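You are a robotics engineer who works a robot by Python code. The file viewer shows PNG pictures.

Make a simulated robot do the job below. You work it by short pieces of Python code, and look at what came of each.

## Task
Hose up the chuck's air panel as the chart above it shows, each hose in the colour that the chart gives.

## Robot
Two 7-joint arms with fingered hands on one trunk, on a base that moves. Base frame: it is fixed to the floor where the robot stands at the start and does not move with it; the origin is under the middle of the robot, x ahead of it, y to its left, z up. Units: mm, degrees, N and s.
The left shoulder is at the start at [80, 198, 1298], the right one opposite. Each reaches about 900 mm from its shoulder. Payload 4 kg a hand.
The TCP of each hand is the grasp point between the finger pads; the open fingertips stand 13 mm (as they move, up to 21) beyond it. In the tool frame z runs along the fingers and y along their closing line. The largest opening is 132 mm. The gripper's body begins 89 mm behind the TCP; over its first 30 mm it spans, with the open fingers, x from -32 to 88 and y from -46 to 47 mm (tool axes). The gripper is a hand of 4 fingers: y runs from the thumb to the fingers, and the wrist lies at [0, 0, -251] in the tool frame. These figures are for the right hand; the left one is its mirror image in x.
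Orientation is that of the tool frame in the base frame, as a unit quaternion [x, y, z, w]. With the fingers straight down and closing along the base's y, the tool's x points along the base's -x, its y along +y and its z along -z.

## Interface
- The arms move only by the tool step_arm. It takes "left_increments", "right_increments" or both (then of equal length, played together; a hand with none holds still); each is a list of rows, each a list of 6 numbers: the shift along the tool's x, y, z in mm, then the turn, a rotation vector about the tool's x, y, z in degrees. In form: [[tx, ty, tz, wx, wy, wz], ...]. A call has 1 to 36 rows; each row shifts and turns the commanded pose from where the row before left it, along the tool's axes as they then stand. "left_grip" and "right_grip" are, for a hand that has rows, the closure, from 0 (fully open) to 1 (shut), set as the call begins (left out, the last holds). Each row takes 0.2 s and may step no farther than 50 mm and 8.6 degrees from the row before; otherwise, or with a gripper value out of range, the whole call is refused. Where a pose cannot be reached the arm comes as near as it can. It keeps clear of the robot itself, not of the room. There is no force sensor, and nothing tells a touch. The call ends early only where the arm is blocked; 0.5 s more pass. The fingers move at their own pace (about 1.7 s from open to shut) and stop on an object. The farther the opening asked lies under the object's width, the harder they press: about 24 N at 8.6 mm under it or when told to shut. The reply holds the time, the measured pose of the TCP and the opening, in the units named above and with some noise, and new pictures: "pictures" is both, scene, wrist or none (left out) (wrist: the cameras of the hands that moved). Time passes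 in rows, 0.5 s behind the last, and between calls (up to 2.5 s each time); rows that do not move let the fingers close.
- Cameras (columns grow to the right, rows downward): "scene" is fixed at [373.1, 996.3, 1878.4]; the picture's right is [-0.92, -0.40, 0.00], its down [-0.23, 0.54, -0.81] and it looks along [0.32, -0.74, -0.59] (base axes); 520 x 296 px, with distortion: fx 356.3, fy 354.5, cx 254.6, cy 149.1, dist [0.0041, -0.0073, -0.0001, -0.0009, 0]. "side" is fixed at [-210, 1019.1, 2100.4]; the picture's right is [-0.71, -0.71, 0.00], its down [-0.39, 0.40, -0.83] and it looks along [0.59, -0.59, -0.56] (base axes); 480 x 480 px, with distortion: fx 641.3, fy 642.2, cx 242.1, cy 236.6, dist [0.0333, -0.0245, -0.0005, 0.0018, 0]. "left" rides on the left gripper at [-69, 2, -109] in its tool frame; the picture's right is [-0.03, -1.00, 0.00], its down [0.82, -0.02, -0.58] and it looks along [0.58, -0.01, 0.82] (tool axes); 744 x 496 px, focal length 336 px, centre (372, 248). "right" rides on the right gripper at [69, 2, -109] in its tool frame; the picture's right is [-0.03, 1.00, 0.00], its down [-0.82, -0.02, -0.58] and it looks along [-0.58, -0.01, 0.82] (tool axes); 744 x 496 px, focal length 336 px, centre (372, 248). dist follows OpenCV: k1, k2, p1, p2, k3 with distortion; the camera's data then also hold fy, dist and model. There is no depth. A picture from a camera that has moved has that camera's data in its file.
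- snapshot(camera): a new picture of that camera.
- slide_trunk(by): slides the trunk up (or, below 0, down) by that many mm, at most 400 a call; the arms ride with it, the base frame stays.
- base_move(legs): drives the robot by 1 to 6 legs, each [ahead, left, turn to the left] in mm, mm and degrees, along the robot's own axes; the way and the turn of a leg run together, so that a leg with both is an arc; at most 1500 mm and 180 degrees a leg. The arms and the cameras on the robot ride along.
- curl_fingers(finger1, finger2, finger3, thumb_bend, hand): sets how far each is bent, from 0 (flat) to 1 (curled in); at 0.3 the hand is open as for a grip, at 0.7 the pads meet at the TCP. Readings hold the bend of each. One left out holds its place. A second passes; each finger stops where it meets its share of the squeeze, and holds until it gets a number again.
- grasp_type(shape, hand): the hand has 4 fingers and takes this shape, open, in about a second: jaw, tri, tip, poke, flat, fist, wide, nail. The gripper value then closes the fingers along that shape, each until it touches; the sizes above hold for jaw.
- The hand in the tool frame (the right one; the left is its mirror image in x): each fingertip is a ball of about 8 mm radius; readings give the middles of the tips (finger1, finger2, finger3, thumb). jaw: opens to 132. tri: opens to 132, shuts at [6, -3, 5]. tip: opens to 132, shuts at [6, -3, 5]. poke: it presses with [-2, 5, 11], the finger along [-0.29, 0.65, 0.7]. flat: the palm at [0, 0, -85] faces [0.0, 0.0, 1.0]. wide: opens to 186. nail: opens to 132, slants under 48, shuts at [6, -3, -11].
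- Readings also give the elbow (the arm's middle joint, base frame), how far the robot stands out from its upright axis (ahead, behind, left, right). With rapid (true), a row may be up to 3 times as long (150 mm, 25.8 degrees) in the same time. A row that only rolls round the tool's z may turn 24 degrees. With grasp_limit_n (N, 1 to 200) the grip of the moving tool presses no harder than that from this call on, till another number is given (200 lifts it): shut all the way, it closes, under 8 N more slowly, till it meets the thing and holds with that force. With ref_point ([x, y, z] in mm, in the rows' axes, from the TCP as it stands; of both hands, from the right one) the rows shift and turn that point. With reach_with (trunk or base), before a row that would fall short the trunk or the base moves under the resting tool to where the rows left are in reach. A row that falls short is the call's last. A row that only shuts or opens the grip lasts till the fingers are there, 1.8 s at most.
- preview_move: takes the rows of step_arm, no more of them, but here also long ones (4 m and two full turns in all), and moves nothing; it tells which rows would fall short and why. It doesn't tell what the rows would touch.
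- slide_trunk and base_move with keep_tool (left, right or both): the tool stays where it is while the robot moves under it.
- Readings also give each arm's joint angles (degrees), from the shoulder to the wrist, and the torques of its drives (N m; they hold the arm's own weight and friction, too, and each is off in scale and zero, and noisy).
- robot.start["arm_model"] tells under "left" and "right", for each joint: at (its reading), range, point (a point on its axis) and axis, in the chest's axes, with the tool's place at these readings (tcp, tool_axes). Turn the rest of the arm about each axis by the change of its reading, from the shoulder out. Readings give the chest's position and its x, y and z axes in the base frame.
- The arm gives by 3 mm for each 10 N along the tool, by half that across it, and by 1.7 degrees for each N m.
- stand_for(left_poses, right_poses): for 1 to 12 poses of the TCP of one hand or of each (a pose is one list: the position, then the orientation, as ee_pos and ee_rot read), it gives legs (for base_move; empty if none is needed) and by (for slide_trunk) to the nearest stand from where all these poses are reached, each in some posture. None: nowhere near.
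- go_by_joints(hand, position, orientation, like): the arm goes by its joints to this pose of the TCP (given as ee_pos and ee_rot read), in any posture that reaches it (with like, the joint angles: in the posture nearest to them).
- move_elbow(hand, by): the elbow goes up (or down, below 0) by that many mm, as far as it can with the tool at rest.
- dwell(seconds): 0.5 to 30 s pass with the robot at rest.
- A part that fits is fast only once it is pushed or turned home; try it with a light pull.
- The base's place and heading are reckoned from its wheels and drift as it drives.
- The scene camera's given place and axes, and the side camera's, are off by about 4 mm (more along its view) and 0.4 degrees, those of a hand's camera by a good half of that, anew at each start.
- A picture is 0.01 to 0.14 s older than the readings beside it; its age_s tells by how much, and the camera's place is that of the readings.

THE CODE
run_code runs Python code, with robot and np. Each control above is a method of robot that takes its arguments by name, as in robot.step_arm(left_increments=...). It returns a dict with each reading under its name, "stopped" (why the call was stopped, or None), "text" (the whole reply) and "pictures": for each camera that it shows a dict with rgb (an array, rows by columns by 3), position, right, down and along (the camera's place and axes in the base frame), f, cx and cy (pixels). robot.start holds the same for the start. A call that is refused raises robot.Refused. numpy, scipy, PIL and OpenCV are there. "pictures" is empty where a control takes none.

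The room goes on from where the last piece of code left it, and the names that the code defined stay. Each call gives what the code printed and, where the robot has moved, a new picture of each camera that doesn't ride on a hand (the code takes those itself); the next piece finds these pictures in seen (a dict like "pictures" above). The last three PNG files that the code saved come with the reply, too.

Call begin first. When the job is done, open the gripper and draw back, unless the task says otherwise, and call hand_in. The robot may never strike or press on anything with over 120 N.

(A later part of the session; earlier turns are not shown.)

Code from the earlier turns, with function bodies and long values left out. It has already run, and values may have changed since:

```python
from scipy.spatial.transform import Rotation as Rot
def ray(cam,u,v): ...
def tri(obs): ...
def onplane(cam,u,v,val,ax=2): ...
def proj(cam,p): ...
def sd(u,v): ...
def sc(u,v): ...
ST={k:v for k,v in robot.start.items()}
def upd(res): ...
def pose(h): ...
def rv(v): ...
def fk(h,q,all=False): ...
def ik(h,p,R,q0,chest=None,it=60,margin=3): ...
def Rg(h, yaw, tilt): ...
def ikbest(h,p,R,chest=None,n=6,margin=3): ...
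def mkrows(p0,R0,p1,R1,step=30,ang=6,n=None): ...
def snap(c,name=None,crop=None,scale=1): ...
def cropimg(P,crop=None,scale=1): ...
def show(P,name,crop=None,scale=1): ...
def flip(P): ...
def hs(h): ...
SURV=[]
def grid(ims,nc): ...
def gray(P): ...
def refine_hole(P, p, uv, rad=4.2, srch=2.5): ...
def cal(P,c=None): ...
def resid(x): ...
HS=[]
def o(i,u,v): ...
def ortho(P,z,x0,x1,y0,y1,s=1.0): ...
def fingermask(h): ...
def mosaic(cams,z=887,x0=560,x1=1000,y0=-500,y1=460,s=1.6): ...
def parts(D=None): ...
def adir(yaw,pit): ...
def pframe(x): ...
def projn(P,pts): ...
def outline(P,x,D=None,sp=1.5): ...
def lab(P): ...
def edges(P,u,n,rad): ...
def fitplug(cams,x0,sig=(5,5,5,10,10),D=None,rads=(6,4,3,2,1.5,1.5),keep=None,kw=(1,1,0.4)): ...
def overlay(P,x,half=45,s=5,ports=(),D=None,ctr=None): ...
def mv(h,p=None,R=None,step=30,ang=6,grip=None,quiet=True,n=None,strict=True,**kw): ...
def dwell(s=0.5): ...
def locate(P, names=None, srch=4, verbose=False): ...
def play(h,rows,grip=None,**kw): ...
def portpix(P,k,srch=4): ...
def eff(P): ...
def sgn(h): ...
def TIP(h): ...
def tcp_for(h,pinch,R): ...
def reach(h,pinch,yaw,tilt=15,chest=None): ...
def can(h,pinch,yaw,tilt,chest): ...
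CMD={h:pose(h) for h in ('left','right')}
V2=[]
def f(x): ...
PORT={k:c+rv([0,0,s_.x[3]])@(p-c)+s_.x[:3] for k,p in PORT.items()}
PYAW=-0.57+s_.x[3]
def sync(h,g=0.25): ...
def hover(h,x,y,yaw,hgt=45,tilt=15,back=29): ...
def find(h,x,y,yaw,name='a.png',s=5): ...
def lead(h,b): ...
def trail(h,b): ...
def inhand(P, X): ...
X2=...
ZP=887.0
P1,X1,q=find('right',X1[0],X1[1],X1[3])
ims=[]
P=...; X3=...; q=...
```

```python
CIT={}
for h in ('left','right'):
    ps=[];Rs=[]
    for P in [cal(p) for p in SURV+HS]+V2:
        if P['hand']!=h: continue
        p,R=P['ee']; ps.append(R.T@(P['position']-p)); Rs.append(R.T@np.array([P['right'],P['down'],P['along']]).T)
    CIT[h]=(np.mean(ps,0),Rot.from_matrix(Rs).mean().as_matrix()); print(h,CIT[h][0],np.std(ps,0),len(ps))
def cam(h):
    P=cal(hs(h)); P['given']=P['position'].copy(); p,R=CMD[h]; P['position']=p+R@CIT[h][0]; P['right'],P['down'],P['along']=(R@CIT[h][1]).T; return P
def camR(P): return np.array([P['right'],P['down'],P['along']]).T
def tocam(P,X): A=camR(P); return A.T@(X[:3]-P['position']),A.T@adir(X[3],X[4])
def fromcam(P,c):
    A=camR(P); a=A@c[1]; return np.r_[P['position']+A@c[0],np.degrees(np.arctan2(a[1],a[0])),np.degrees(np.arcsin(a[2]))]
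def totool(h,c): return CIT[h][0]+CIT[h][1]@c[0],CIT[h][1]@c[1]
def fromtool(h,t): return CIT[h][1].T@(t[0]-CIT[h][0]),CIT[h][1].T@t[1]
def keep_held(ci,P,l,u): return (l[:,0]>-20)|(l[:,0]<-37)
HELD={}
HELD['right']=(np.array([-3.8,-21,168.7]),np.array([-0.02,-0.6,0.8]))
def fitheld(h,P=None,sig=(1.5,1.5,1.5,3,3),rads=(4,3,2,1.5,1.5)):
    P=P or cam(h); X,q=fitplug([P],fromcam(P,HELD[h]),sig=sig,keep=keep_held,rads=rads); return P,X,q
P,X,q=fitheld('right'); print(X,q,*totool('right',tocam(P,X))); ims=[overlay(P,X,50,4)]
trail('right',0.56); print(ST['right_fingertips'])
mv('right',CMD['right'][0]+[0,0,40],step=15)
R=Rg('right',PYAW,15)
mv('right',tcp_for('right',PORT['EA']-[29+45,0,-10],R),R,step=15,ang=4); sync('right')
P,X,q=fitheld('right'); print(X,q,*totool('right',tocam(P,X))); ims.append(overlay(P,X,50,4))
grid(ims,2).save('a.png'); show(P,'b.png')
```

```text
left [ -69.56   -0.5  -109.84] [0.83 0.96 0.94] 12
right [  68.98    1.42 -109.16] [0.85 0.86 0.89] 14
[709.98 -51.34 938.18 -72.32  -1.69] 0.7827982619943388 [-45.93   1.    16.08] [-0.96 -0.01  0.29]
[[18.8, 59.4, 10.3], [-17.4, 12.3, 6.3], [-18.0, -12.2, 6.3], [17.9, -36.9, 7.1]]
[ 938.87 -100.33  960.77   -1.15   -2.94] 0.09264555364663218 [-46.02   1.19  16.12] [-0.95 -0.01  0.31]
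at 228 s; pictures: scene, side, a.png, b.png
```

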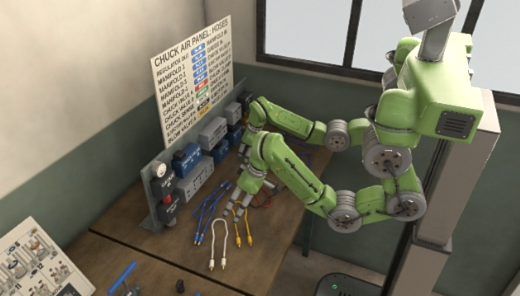

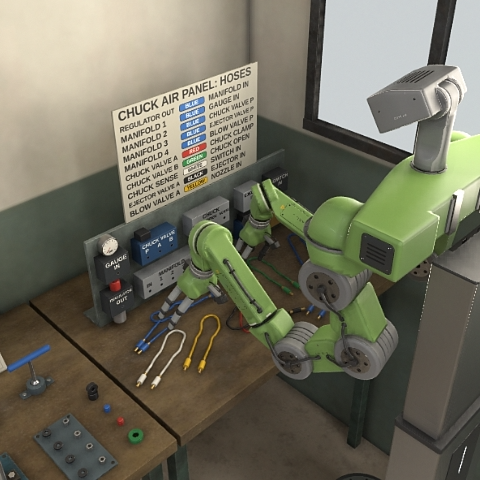

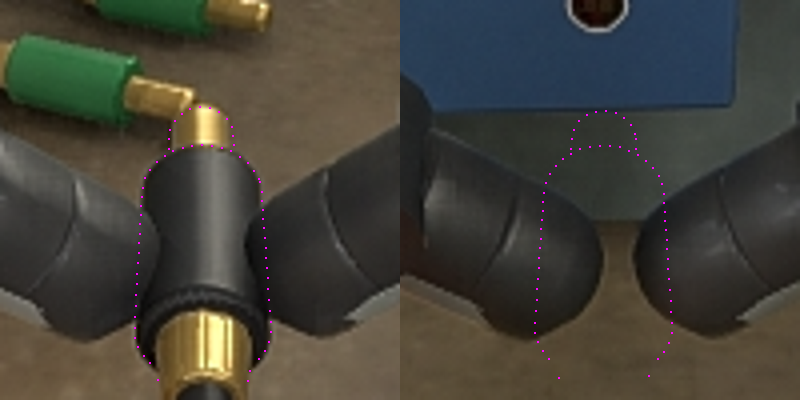

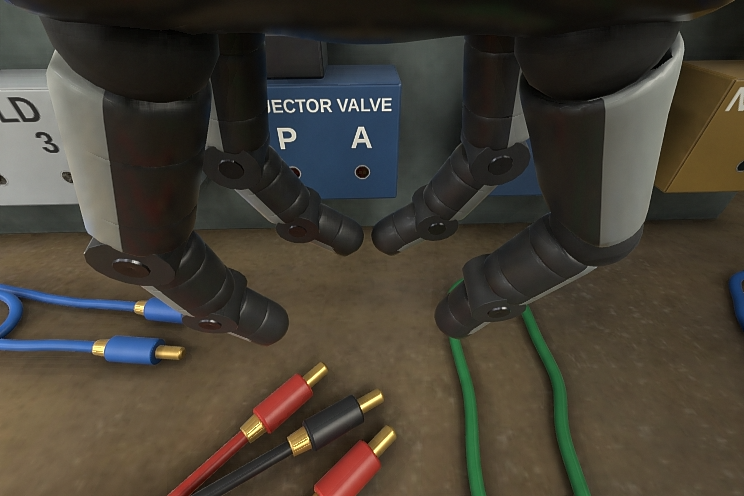

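```python
upd(robot.grasp_type(shape='jaw',hand='right'))
mv('right',[700,-40,1040],Rg('right',0,5)); P=cam('right'); show(P,'a.png')
ims=[]
for sh in ('flat','wide','poke'):
    upd(robot.grasp_type(shape=sh,hand='right'))
    for g in (0.0,0.85):
        play('right',[[0]*6],grip=g); print(sh,g,ST['right_width'],ST['right_bend'],ST['right_fingertips'])
    ims.append(cropimg(hs('right'),None,0.6))
upd(robot.grasp_type(shape='jaw',hand='right'))
grid(ims,3).save('b.png')
```

```text
flat 0.0 0.2 [0.49, 0.65, 0.65, 0.72] [[17.8, 36.0, 15.8], [-17.8, 8.9, 14.5], [-17.8, -9.3, 13.4], [18.9, 24.7, 1.4]]
flat 0.85 0.2 [0.49, 0.65, 0.65, 0.72] [[17.8, 36.0, 15.8], [-17.8, 8.9, 14.5], [-17.8, -9.3, 13.4], [18.2, 25.4, 0.7]]
wide 0.0 185.4 [0.02, 0.02, 0.03, 0.0] [[17.6, 102.7, -13.0], [-17.9, 102.4, -13.1], [-17.9, -101.1, -11.8], [18.1, -101.3, -14.1]]
wide 0.85 27.6 [0.62, 0.62, 0.62, 0.61] [[18.1, 20.5, 5.5], [-17.6, 21.4, 4.8], [-17.8, -21.0, 5.4], [17.9, -22.2, 4.7]]
poke 0.0 0.0 [0.81, 0.8, 0.81, 0.31] [[18.2, 10.9, -32.7], [-17.9, 11.3, -32.8], [-18.4, -11.5, -32.4], [1.3, 1.6, 4.9]]
poke 0.85 0.0 [0.81, 0.8, 0.81, 0.31] [[18.2, 10.9, -32.7], [-17.9, 11.3, -32.8], [-18.4, -11.5, -32.4], [1.3, 1.6, 4.9]]
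at 251 s; pictures: scene, side, a.png, b.png
```

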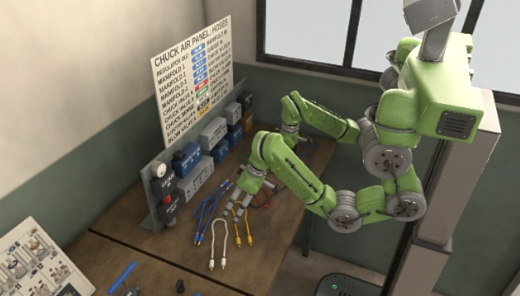

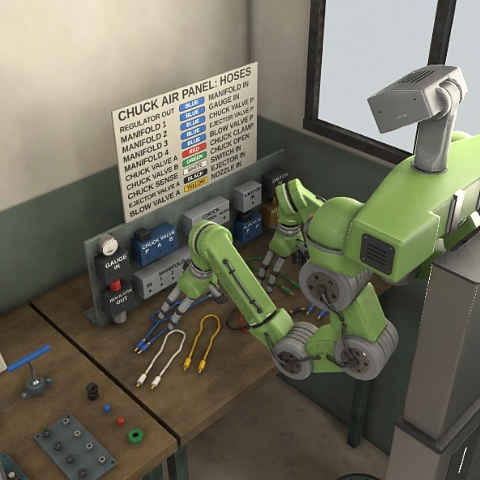

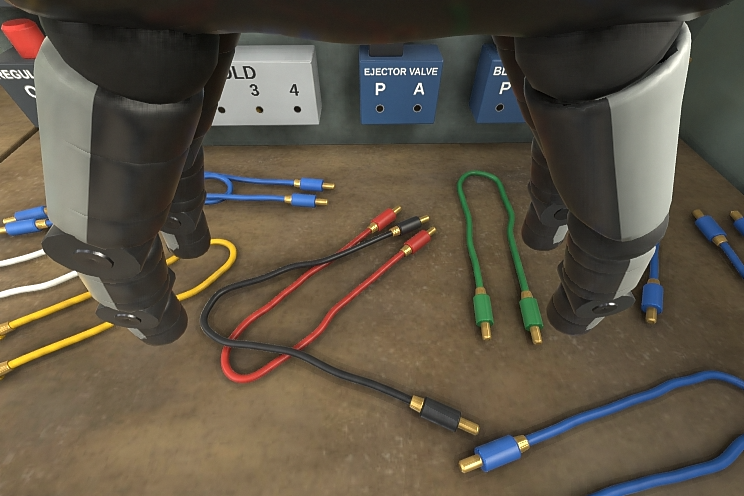

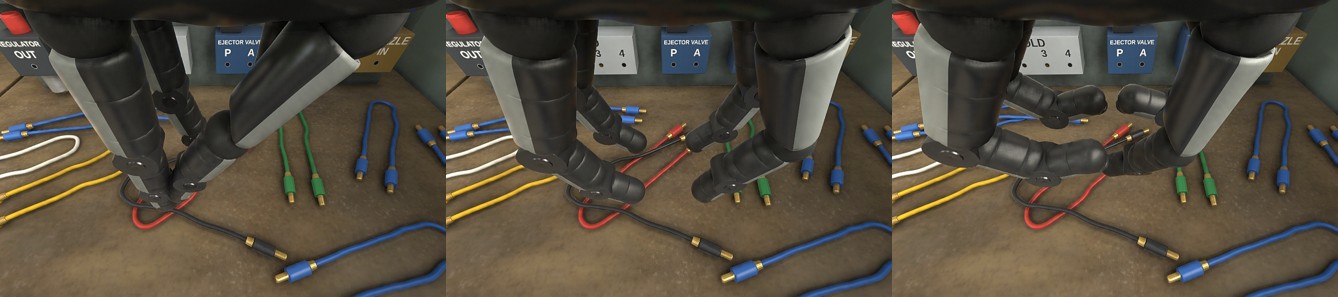

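```python
def pix2plug(P,tip,rear,z=None):
    z=ZP if z is None else z
    a=onplane(P,*tip,z); b=onplane(P,*rear,z); return a[0],a[1],np.degrees(np.arctan2(*(a-b)[1::-1]))
x,y,yaw=pix2plug(P,(478,430),(413,402)); print(x,y,yaw, reach('right',np.array([x,y,890])-28*adir(yaw,0),yaw),reach('left',np.array([x,y,890])-28*adir(yaw,0),yaw))
```

```text
672.8577015396124 -113.92023086379965 -114.43695005130641 ['[-27 -13  54  64 100 159 158]', '[ -27  -19   71   48   47 -144  106]'] ['[-30   2  27  81 142 139 -42]', '[ -30   -8   50   63   62 -130 -123]']
at 251 s; pictures: none, as the robot has not moved
```

```python
def park(h):
    p,R=CMD[h]
    if p[2]<1060: mv(h,[min(p[0],860),p[1],1075])
    mv(h,[740,-330*sgn(h),1085],Rg(h,0,15),step=40,ang=8); sync(h)
def prep(h,b=0.625):
    upd(robot.curl_fingers(hand=h,finger1=0,thumb_bend=0,finger2=b,finger3=b))
park('right')
h='left'; prep(h)
hover(h,x,y,yaw,hgt=150); hover(h,x,y,yaw,hgt=40)
P1,X1,q=find(h,x,y,yaw); show(P1,'b.png'); overlay(P1,X1,70,3).save('a.png'); print(ST['left_fingertips'])
```

```text
NOTE ['right hand out of reach, approached as far as the arm can: row 1 (row 1: joint 3, 6 at its end (1 is at the shoulder); short by 4.0 mm and 0.0 degrees)']
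right at [ 700.8  -40.  1052.5] err [  0.8  -0.  -22.5] [ 0.46 -0.27 -0.09] w 130.9 q [-26. -32.  96.  58. 106. 161.  43.]
Traceback (most recent call last):
  File "code31", line 8, in <module>
    park('right')
    ~~~~^^^^^^^^^
  File "code31", line 4, in park
    if p[2]<1060: mv(h,[min(p[0],860),p[1],1075])
                  ~~^^^^^^^^^^^^^^^^^^^^^^^^^^^^^
  File "code18", line 22, in mv
    if res.get('short') and strict: raise RuntimeError('fell short')
                                    ^^^^^^^^^^^^^^^^^^^^^^^^^^^^^^^^
RuntimeError: fell short
at 251 s; pictures: scene, side
```

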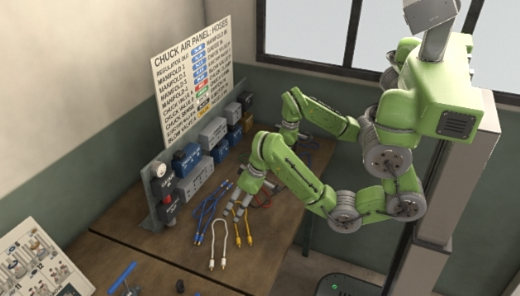

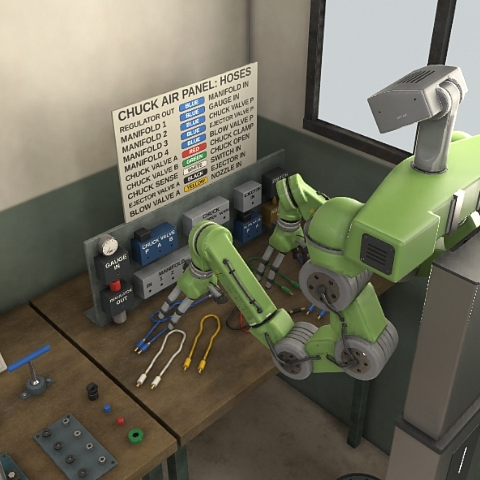

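```python
def park(h):
    p,R=CMD[h]
    if p[2]<1020: mv(h,[min(p[0],880),p[1],1030])
    mv(h,[770,-330*sgn(h),1060],Rg(h,0,25),step=40,ang=8); sync(h,0.4)
park('right')
h='left'; prep(h)
hover(h,x,y,yaw,hgt=100); hover(h,x,y,yaw,hgt=40)
P1,X1,q=find(h,x,y,yaw); show(P1,'b.png'); overlay(P1,X1,70,3).save('a.png'); print(ST['left_fingertips'])
```

```text
plug [ 675.2  -112.72  886.99 -114.73   -0.03] q 0.51
[[-19.3, 103.8, -13.2], [19.2, 20.6, 6.1], [17.5, -21.7, 6.1], [-17.8, -97.9, -11.3]]
at 261 s; pictures: scene, side, b.png, a.png
```

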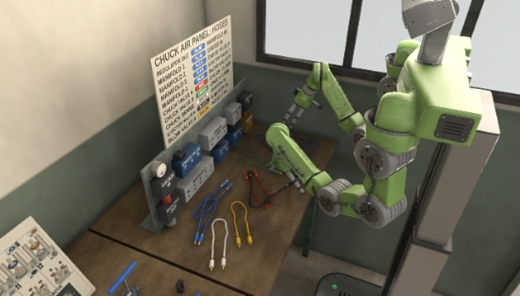

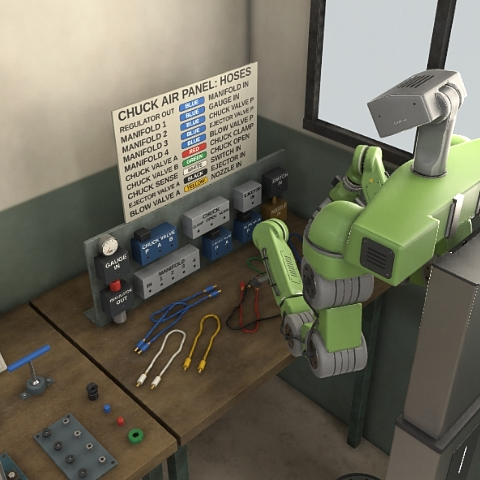

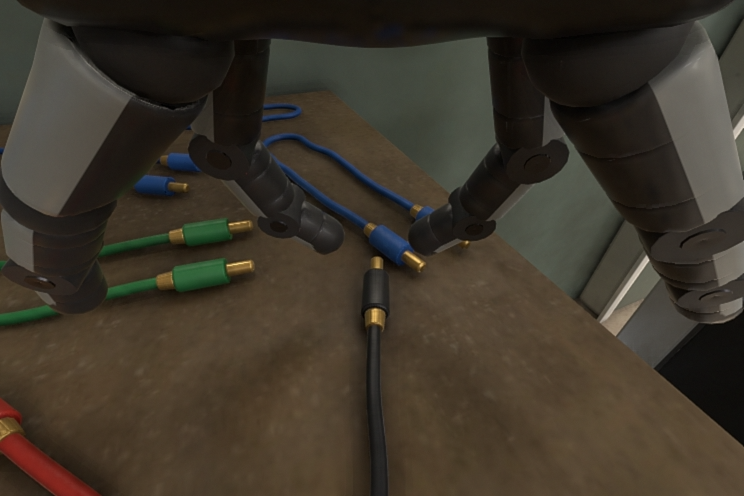

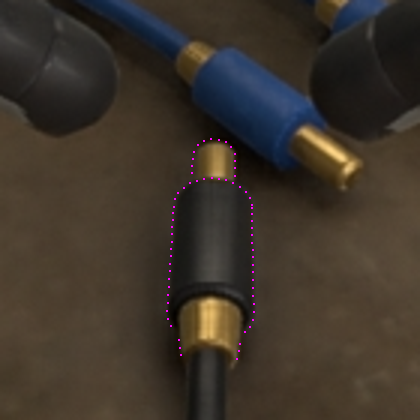

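```python
def find(h,x,y,yaw,sig=6):
    P=cam(h); X,q=fitplug([P],[x,y,ZP,yaw,0],sig=(sig,sig,0.2,12,0.5),rads=(10,8,6,4,3,2,1.5)); print('plug',X,'q %.2f'%q)
    return P,X,q
def goto_plug(h,X,hgt,back=29,tilt=15,step=30):
    R=Rg(h,X[3],tilt); mv(h,tcp_for(h,np.array([X[0],X[1],ZP+hgt])-back*adir(X[3],0),R),R,step=step)
goto_plug(h,X1,14); P1,X1,q=find(h,X1[0],X1[1],X1[3],3)
for hg in (4,2.5,1.5):
    goto_plug(h,X1,hg); print(hg,ST['left_fingertips'][1:3],ST['left_joint torques'],pose(h)[0]-CMD[h][0])
lead(h,0.70); print(ST['left_fingertips'][1:3])
P=cam(h); X,q=fitplug([P],X1,sig=(2,2,1,4,2),keep=keep_held); HELD[h]=tocam(P,X); ims=[overlay(P,X,60,3)]; print(q,*totool(h,HELD[h]))
def watch(h,half=60,s=3):
    P,X,q=fitheld(h,rads=(6,4,3,2,1.5)); c=tocam(P,X); t=totool(h,c)
    if q>0.4: HELD[h]=c
    print('q %.2f'%q,'tip',t[0],'yaw %.1f pit %.1f'%(X[3],X[4]),'tips',ST[h+'_fingertips'][1:3]); return overlay(P,X,half,s)
for dz in (15,35,40):
    mv(h,CMD[h][0]+[0,0,dz],step=8); ims.append(watch(h))
dwell(5); ims.append(watch(h))
def turn(h,dyaw,**kw):
    p,R=CMD[h]; c=p+R@TIP(h); R2=rv([0,0,dyaw])@R; mv(h,tcp_for(h,c,R2),R2,**kw)
for i in range(3):
    turn(h,20,ang=4); ims.append(watch(h))
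grid(ims,4).save('a.png')
```

```text
plug [ 672.94 -112.27  886.99 -115.22   -0.05] q 0.48
4 [[19.2, 20.6, 6.1], [17.5, -21.7, 6.1]] [1.01, 7.46, 15.8, 6.36, 0.29, 0.2, -0.1] [ 0.04 -0.67  0.63]
2.5 [[18.0, 20.4, 5.0], [17.8, -20.9, 5.4]] [0.38, 6.87, 13.73, 6.02, 0.29, 0.15, -0.04] [-0.36 -0.67  1.83]
1.5 [[18.0, 20.4, 5.0], [18.5, -20.8, 3.2]] [0.28, 7.32, 14.79, 5.63, 0.08, 0.25, -0.14] [ 0.44 -1.67  1.13]
[[17.7, 8.6, 6.1], [18.7, -14.7, 7.1]]
0.21788848525001883 [46.98 -0.39 13.85] [ 0.96 -0.    0.27]
q 0.28 tip [47.55 -0.52 13.34] yaw -117.3 pit -1.4 tips [[18.5, 2.9, 2.6], [18.1, -11.0, 7.0]]
q 0.27 tip [47.08  0.55 13.69] yaw -112.8 pit -0.8 tips [[18.5, 7.5, 5.1], [17.4, -9.4, 6.9]]
q 0.06 tip [47.03  0.49 13.75] yaw -113.0 pit -0.8 tips [[18.5, 7.5, 5.1], [17.4, -9.4, 6.9]]
q 0.08 tip [47.17  0.85 13.59] yaw -113.0 pit -1.0 tips [[18.5, 7.5, 5.1], [17.4, -9.4, 6.9]]
q 0.35 tip [47.45  1.32 13.25] yaw -92.5 pit -1.6 tips [[18.5, 7.5, 5.1], [17.4, -9.4, 6.9]]
q 0.06 tip [46.84  0.27 13.96] yaw -73.3 pit -0.7 tips [[18.5, 7.5, 5.1], [17.4, -9.4, 6.9]]
q 0.15 tip [47.64  1.03 13.25] yaw -51.8 pit -1.8 tips [[18.5, 7.5, 5.1], [17.4, -9.4, 6.9]]
at 278 s; pictures: scene, side, a.png
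```

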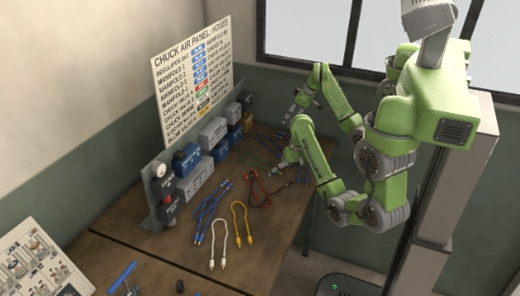

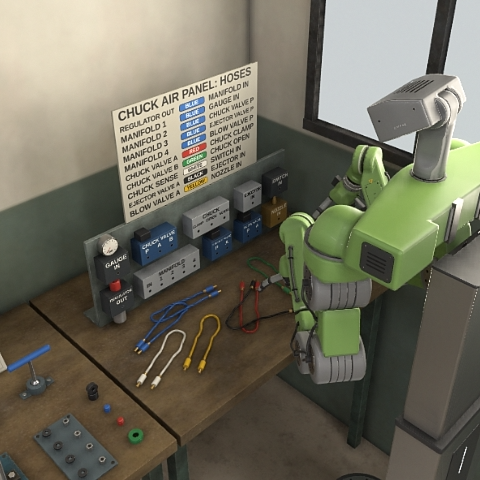

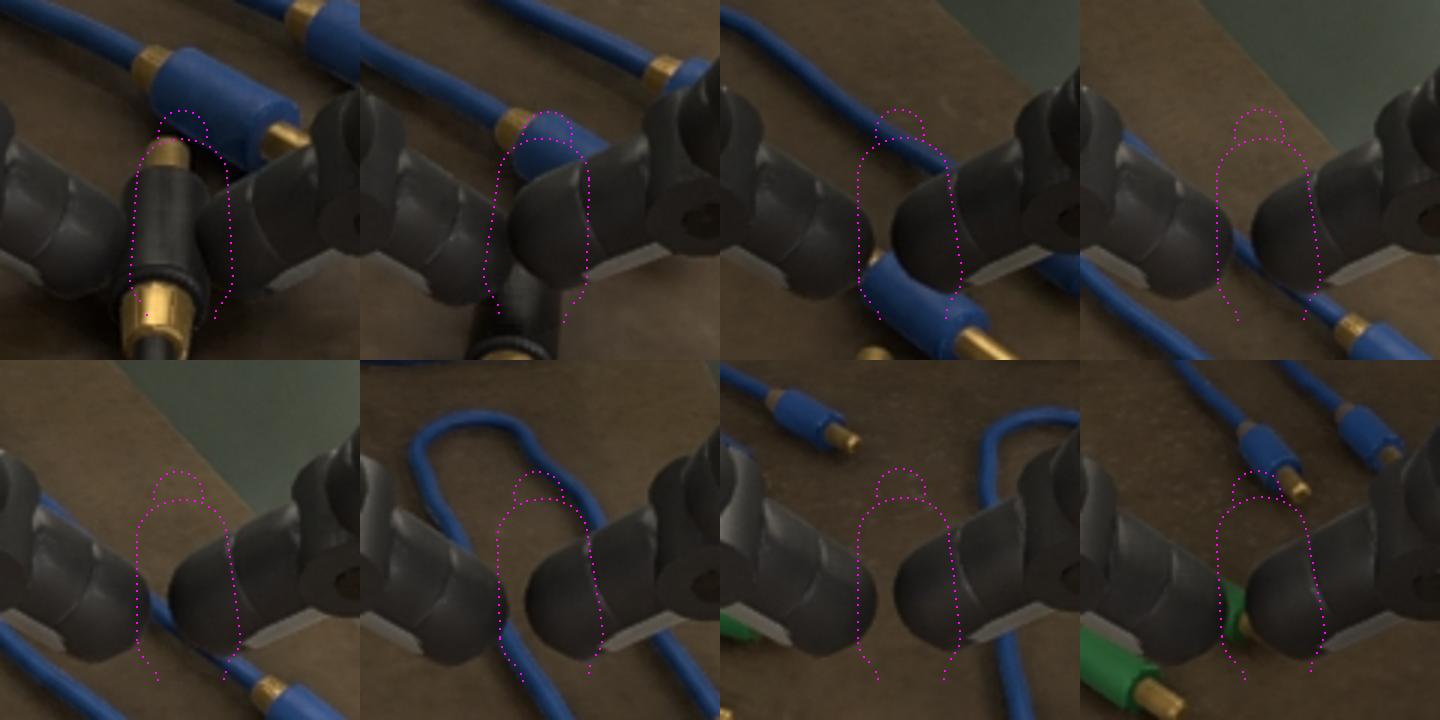

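```python
upd(robot.grasp_type(shape='jaw',hand='left'))
play(h,[[0]*6],grip=0.8)
goto_plug(h,X1,40,tilt=0); P1,X1,q=find(h,X1[0],X1[1],X1[3]); print(ST['left_joint angles'],ST['left_fingertips'])
goto_plug(h,X1,14,tilt=0); P1,X1,q=find(h,X1[0],X1[1],X1[3],3)
show(P1,'b.png'); overlay(P1,X1,70,3).save('a.png')
```

```text
plug [ 675.29 -113.49  886.99 -117.5    -0.02] q 0.44
[-38.9, -8.9, 63.4, 57.6, 120.8, 146.6, -45.5] [[-18.0, 20.2, 5.3], [18.1, 20.8, 4.7], [17.2, -20.5, 4.7], [-18.5, -21.6, 5.2]]
plug [ 675.73 -112.49  886.98 -117.49   -0.01] q 0.40
at 285 s; pictures: scene, side, b.png, a.png
```

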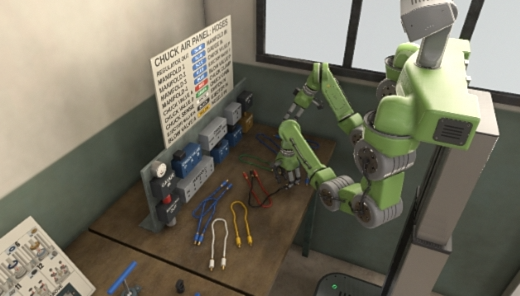

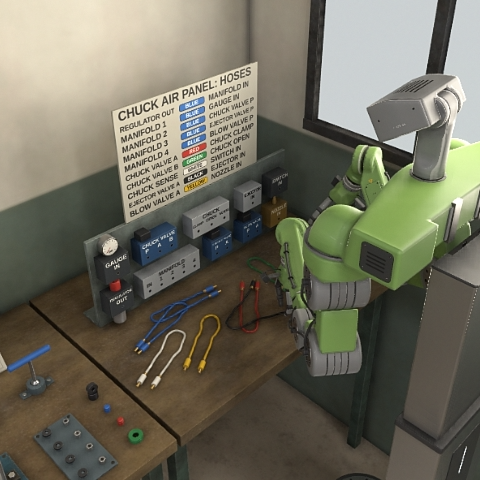

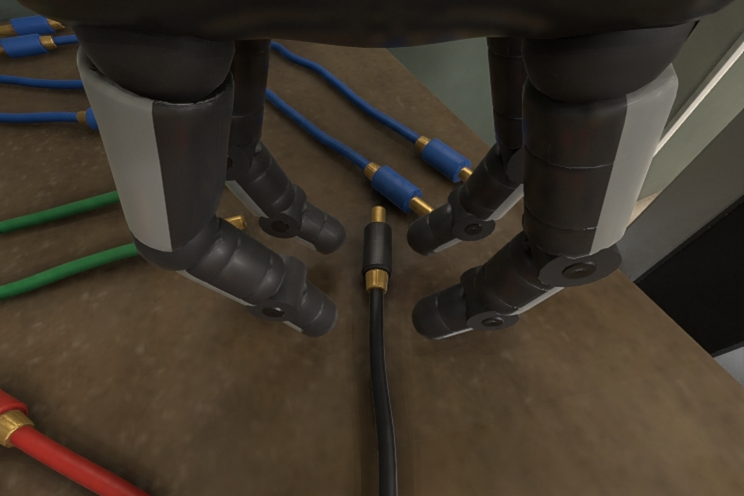

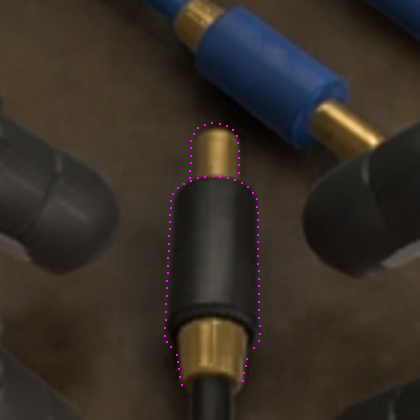

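```python
def tips(h): return np.array(ST[h+'_fingertips'])
def tq(h): return np.array(ST[h+'_joint torques'])
goto_plug(h,X1,6,tilt=0)
for hg in (5,4,3,2):
    goto_plug(h,X1,hg,tilt=0); P=cam(h); X,q=fitplug([P],X1,sig=(2,2,0.1,4,0.5)); print(hg,tips(h)[:,2],tq(h),pose(h)[0]-CMD[h][0],X)
```

```text
5 [5.3 4.7 4.7 5.2] [ 0.18  8.87 16.46  6.25  0.07  0.09 -0.03] [-0.93 -1.1   0.8 ] [ 676.38 -112.22  886.98 -117.37   -0.02]
4 [5.3 4.7 4.7 5.2] [ 0.33  8.17 15.96  6.98  0.07  0.07  0.02] [-0.33 -0.1   0.  ] [ 675.88 -113.12  886.98 -117.72   -0.05]
3 [5.3 4.7 4.7 5.2] [ 0.1   8.59 16.28  6.77  0.03  0.11 -0.04] [-0.63 -0.6   0.3 ] [ 676.53 -112.79  886.98 -117.65   -0.03]
2 [5.3 4.7 4.7 5.2] [ 0.83  8.13 14.89  6.23  0.09  0.08 -0.03] [-0.63 -0.6   1.9 ] [ 676.21 -112.5   886.98 -117.34   -0.03]
at 287 s; pictures: scene, side
```

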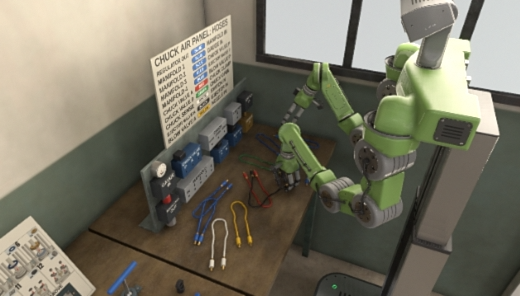

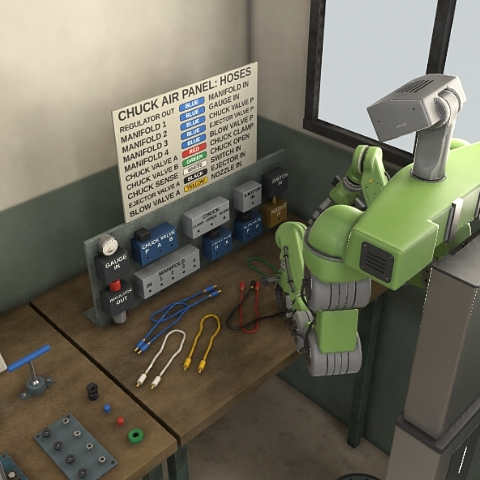

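```python
play(h,[[0]*6],grip=1.0); print(tips(h).ravel(),ST['left_width'])
P=cam(h); X,q=fitplug([P],X1,sig=(2,2,1,4,2),keep=keep_held); HELD[h]=tocam(P,X)
def crop0(h,s=2.5): return cropimg(hs(h),(290,170,450,370),s)
ims=[crop0(h)]
for dz in (10,20,30):
    mv(h,CMD[h][0]+[0,0,dz],step=8); ims.append(crop0(h)); print(tips(h).ravel(),ST['left_width'])
grid(ims,4).save('a.png')
```

```text
[-18.   11.    5.5  18.   13.4   5.1  17.4 -11.4   4.5 -18.2  -8.    5.6] 0.9
[-18.   10.4   5.4  17.9  10.5   4.9  17.9 -10.1   4.3 -17.9  -7.5   6.7] 0.7
[-18.   10.4   5.4  17.9  10.5   4.9  17.9 -10.1   4.3 -17.9  -7.5   6.7] 0.7
[-18.   10.4   5.4  18.5   6.2   2.8  18.6  -6.3   3.1 -17.8  -8.2   6.5] 0.1
at 292 s; pictures: scene, side, a.png
```

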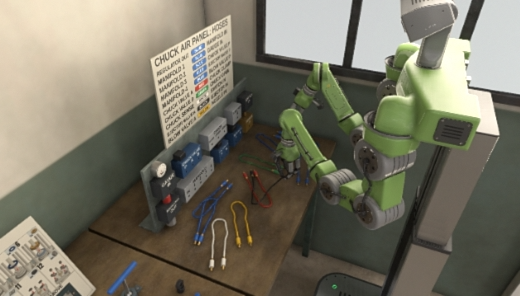

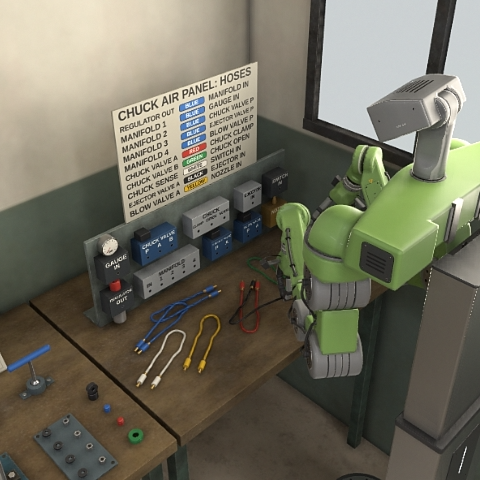

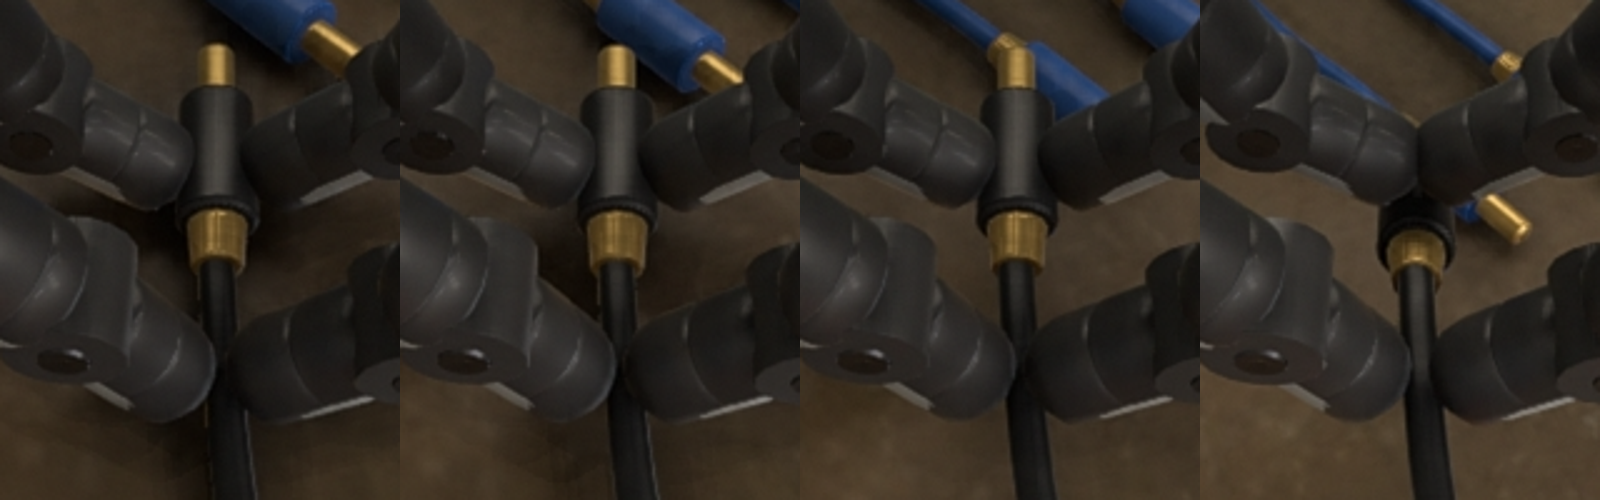

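```python
lead(h,0.62); ims=[crop0(h)]
mv(h,CMD[h][0]+[0,0,-56],step=12); play(h,[[0]*6],grip=0.8)
mv(h,CMD[h][0]+[0,0,40],step=20)
upd(robot.grasp_type(shape='nail',hand=h)); play(h,[[0]*6],grip=0.8); print(tips(h).ravel(),ST['left_width'])
P1,X1,q=find(h,X1[0],X1[1],X1[3]); show(P1,'b.png'); ims.append(overlay(P1,X1,100,2.5).resize((500,500))); grid(ims,2).save('a.png')
```

```text
[-18.1  21.  -11.   18.5  21.2  -9.9  17.7 -20.7 -10.5 -18.4 -22.3  -9.9] 27.4
plug [ 678.98 -113.77  886.99 -113.83   -0.01] q 0.42
at 299 s; pictures: scene, side, b.png, a.png
```

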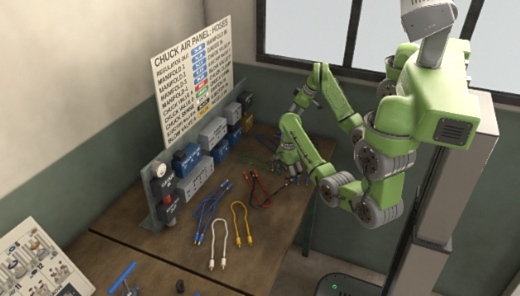

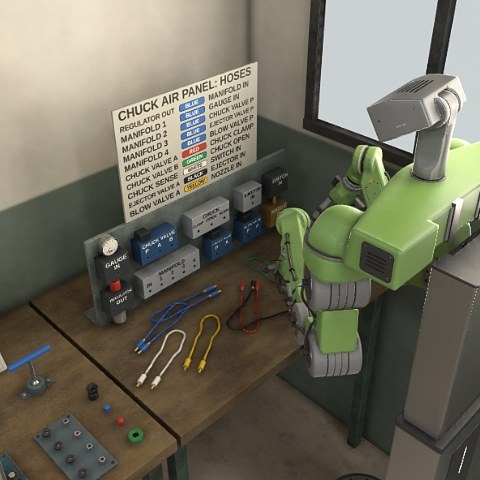

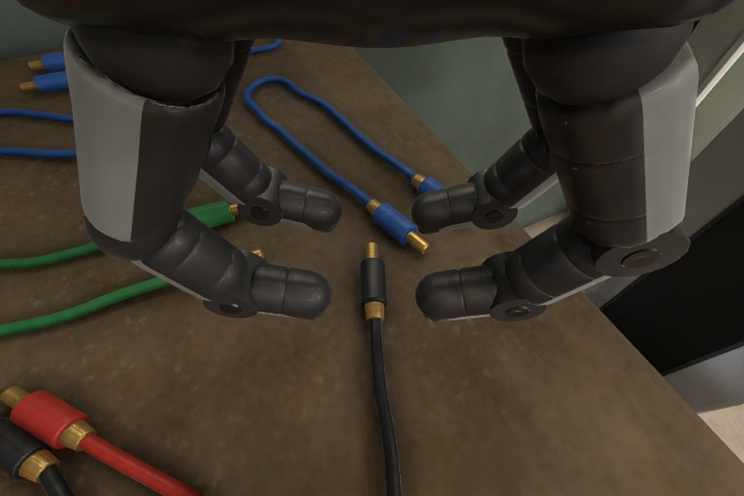

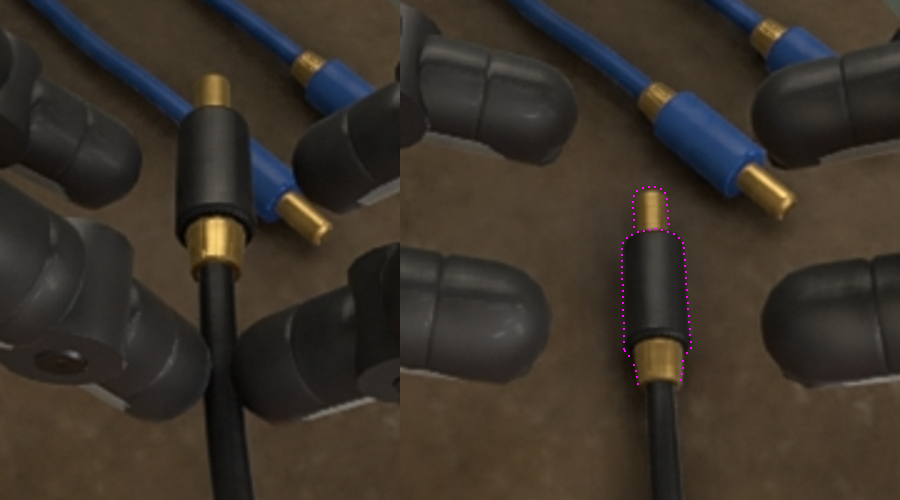

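```python
TZ={'left':-10.5,'right':5.}
def TIP(h): return np.array([-18.*sgn(h),0,TZ[h]])
goto_plug(h,X1,14,tilt=0); P1,X1,q=find(h,X1[0],X1[1],X1[3],3)
for hg in (6,4,3,2,1):
    goto_plug(h,X1,hg,tilt=0); print(hg,tips(h)[:,2],tq(h),pose(h)[0]-CMD[h][0])
crop0(h).save('a.png')
```

```text
plug [ 679.81 -113.63  886.98 -113.62   -0.02] q 0.39
6 [-10.   -9.9 -10.5 -10.8] [ 0.39  8.09 16.58  6.94  0.12  0.11 -0.14] [-0.45 -0.13 -0.9 ]
4 [-10.   -9.9 -10.5 -10.8] [ 0.33  8.68 16.17  6.78  0.05  0.09 -0.03] [-0.05 -0.83 -0.2 ]
3 [-10.   -9.9 -10.5 -10.8] [ 0.32  8.93 15.89  6.91  0.07  0.06 -0.01] [-0.35  0.17 -0.6 ]
2 [-10.   -9.9 -10.5 -10.8] [ 1.01  8.78 15.86  6.27  0.08  0.08 -0.02] [ 1.45 -0.53  0.2 ]
1 [-10.   -9.9 -10.5 -10.8] [ 0.21  8.32 14.96  6.11  0.03  0.04  0.  ] [ 1.05 -0.53  0.2 ]
at 303 s; pictures: scene, side, a.png
```

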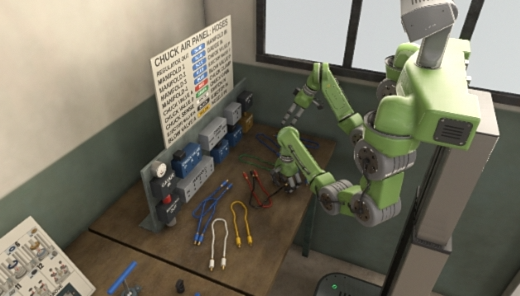

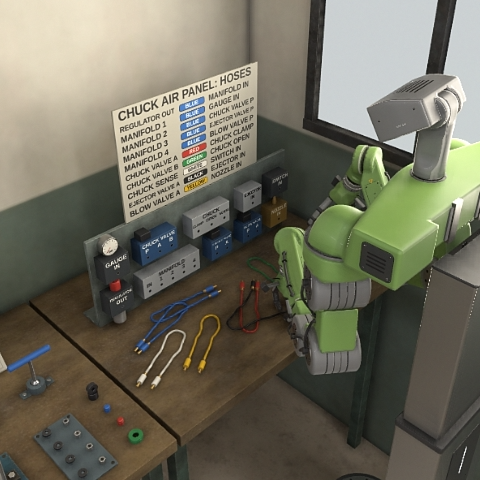

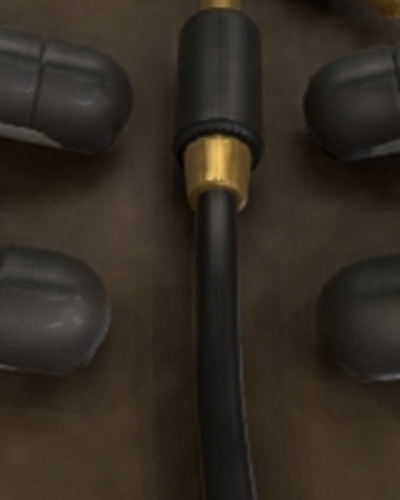

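```python
goto_plug(h,X1,0.3,tilt=0)
play(h,[[0]*6],grip=1.0,grasp_limit_n=5); print(tips(h).ravel(),ST['left_width'])
def crop0(h,s=2.2): return cropimg(hs(h),(290,130,450,330),s)
ims=[crop0(h)]
for dz in (10,20,30):
    mv(h,CMD[h][0]+[0,0,dz],step=8); ims.append(crop0(h)); print(tips(h).ravel(),ST['left_width'])
dwell(8); ims.append(crop0(h))
for i in range(3):
    turn(h,20,ang=4); ims.append(crop0(h)); print(tips(h).ravel(),ST['left_width'])
grid(ims,4).save('a.png')
```

```text
[-17.8  15.1 -11.4  17.7  13.5 -11.4  18.6 -13.4 -10.9 -17.6 -15.2 -11.5] 15.3
[-17.8   8.3  -9.6  17.6  13.1 -11.3  18.5 -12.9 -11.4 -18.7 -11.2 -10.1] 6.2
[-17.8   8.3  -9.6  18.4  11.7 -10.6  18.5 -12.9 -11.4 -17.7  -9.8 -10.3] 5.5
[-17.8   8.3  -9.6  18.4  11.7 -10.6  18.5 -12.9 -11.4 -17.7  -9.8 -10.3] 5.5
[-17.8   8.3  -9.6  18.4  11.7 -10.6  18.5 -12.9 -11.4 -17.7  -9.8 -10.3] 5.5
[-17.8   8.3  -9.6  18.4  11.7 -10.6  18.5 -12.9 -11.4 -17.7  -9.8 -10.3] 5.5
[-17.8   8.3  -9.6  18.4  11.7 -10.6  18.5 -12.9 -11.4 -17.7  -9.8 -10.3] 5.5
at 321 s; pictures: scene, side, a.png
```

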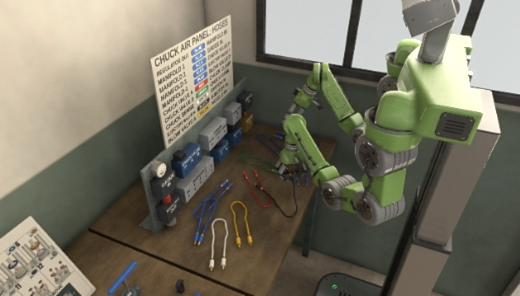

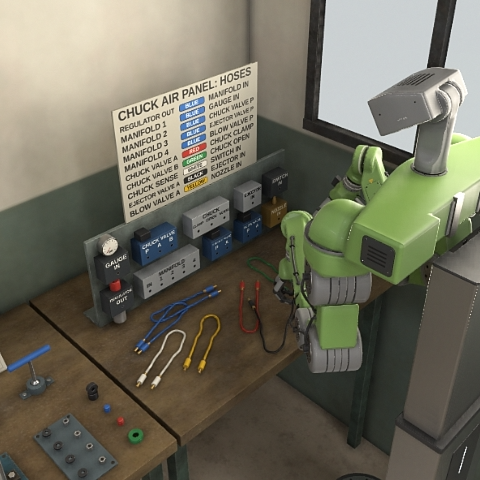

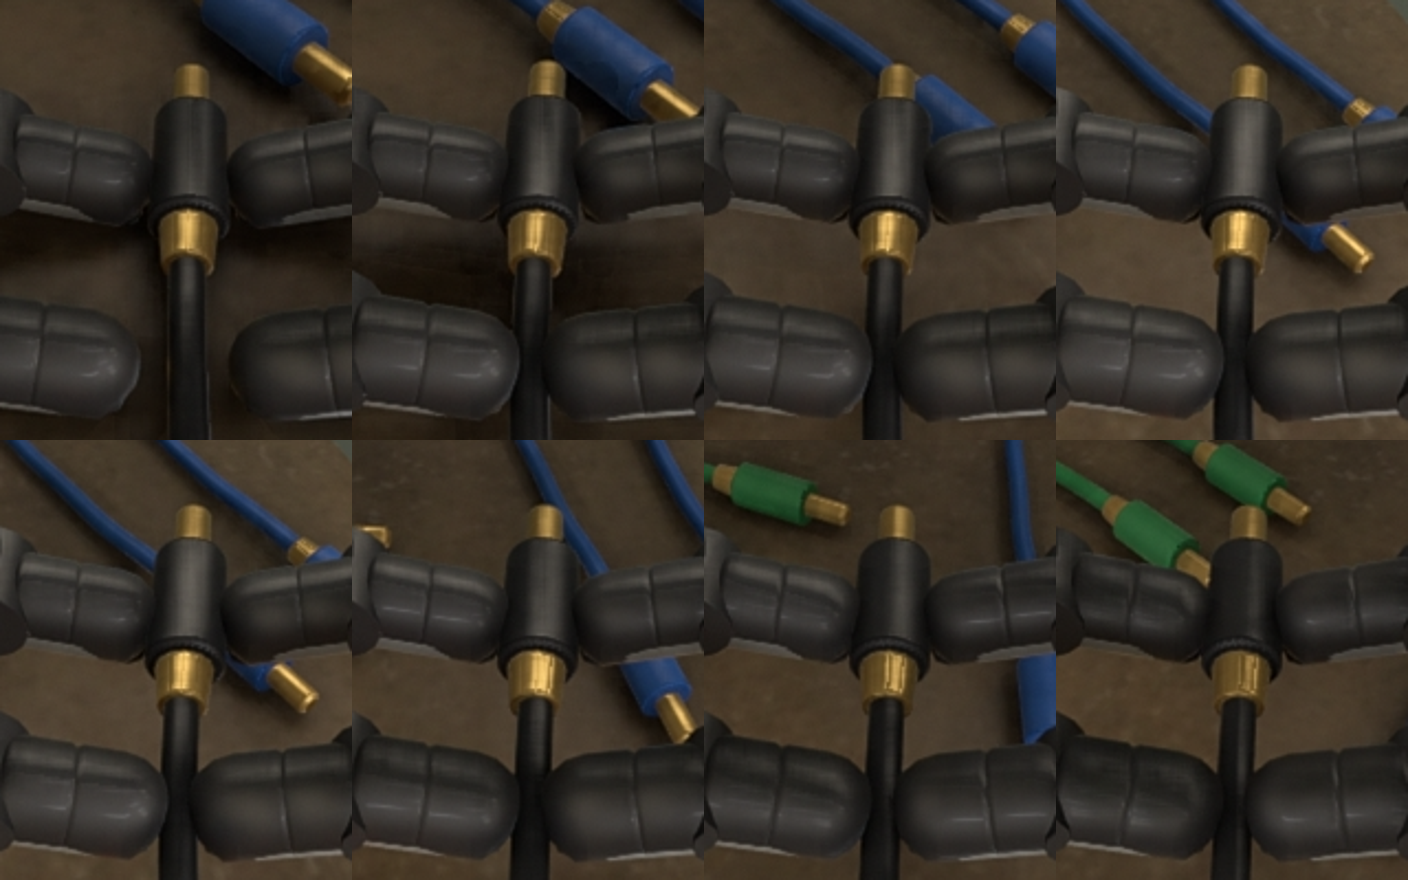

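```python
print(ST['chest position'])
for t in (0,6,13): print(t,reach('left',PORT['EA']-[13,0,0],0,t))
for yaw,t,p in [(60,35,[870,-260,975]),(50,45,[860,-240,960]),(70,40,[900,-260,960])]: print(reach('right',p,yaw,t))
HELD[h]=fromtool(h,(np.array([47.,0,-10.]),np.array([1.,0,0])))
ims=[watch(h)]
R=Rg(h,PYAW,3)
mv(h,tcp_for(h,PORT['EA']-[29+40,0,-5],R),R,step=15,ang=4); sync(h)
ims.append(watch(h)); grid(ims,2).save('a.png'); show(hs(h),'b.png')
```

```text
[279.1, -0.4, 1347.1]
0 ['no(31)', 'no(31)']
6 ['no(16)', 'no(16)']
13 ['[-29  61   1  27 146  94  91]', '[-29  62  -1  29  22 -95 -32]']
['[ 25  34 -12  95 162 142 -35]', '[  25    6   50   52   81 -127 -120]']
['no(43)', '[  27   -6   48   64   80 -113 -123]']
['no(24)', '[  26   27   22   52   87 -129 -130]']
q 0.56 tip [46.99 -0.47 -8.57] yaw -54.6 pit -2.7 tips [[18.4, 11.7, -10.6], [18.5, -12.9, -11.4]]
q 0.55 tip [47.07 -0.27 -7.68] yaw -2.2 pit -1.2 tips [[18.4, 11.7, -10.6], [18.5, -12.9, -11.4]]
at 324 s; pictures: scene, side, a.png, b.png
```

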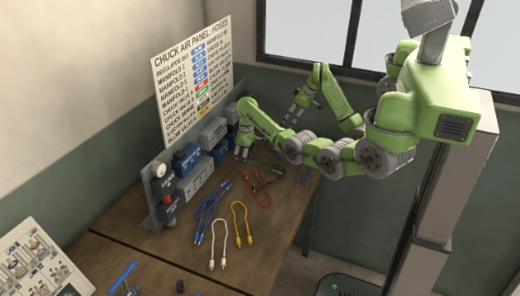

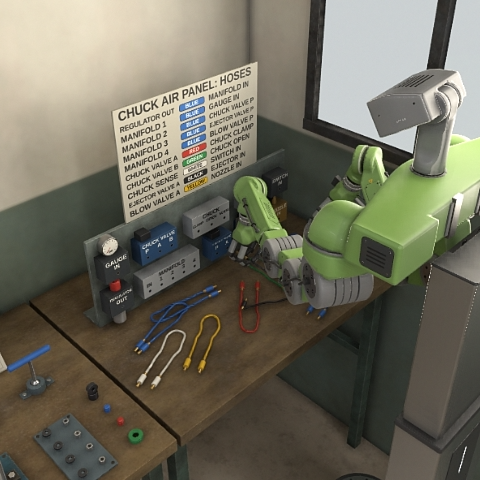

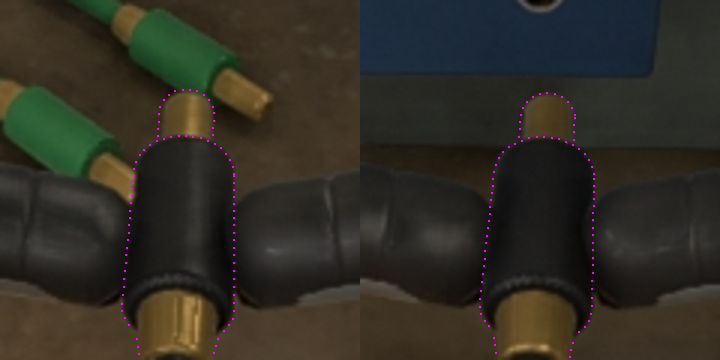

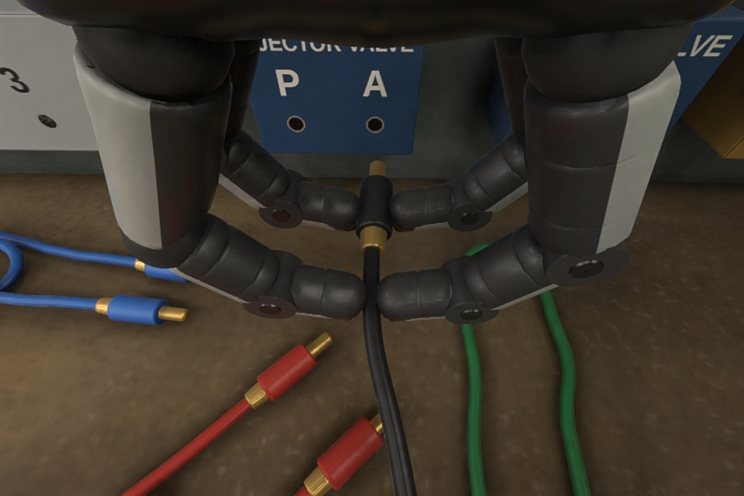

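```python
for z in (1300,1260,1220): print(z,reach('left',PORT['EA']-[10,0,0],0,5,chest=[280,0,z]))
r0=pose('right')[0]
res=upd(robot.slide_trunk(by=-75,keep_tool='both')); print(ST['chest position'],pose('left')[0]-CMD['left'][0],pose('right')[0]-CMD['right'][0])
mv('right',[850,-270,985],Rg('right',55,25),step=30); sync('right')
Pr=locate(cam('right'),verbose=True); Pl=locate(cam('left'),verbose=True)
print(Pr['shift'],Pl['shift'])
X,q=fitplug([Pl,Pr],fromcam(Pl,HELD[h]),sig=(3,3,3,4,4),keep=lambda ci,P,l,u:(l[:,0]>-19)|((l[:,0]<-37)&(ci==0))); print(X,q,totool(h,tocam(Pl,X)))
grid([overlay(Pl,X,50,6),overlay(Pr,X,50,6)],2).save('a.png'); show(Pr,'b.png')
```

```text
1300 ['no(10)', 'no(10)']
1260 ['no(4)', 'no(4)']
1220 ['no(2)', 'no(2)']
[280.9, -0.5, 1305.4] [ 2.43 -1.57  2.56] [-1.42 -0.5   2.64]
right at [ 848.9 -268.9  989. ] err [-1.1  1.1  4. ] [-0.12  0.34 -0.2 ] w 131.0 q [ 20.   2.  63.  54. 149. 144. -31.]
[('BA', array([1.5, 2.4]), 47), ('BP', array([1.4, 2.2]), 34), ('M4', array([1. , 1.3]), 37), ('NZ', array([1.4, 3.3]), 64)]
[('EA', array([-1.8,  2.6]), 36), ('EP', array([-1.4,  2.5]), 41), ('M3', array([-0.4,  2.6]), 63)]
[-0.76  0.99  1.62] [ 0.25 -0.84  1.14]
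[ 943.87 -101.87  959.1    -2.27   -1.7 ] 0.45663532529869216 (array([47.4 , -0.26, -7.1 ]), array([1.  , 0.03, 0.08]))
at 331 s; pictures: scene, side, a.png, b.png
```

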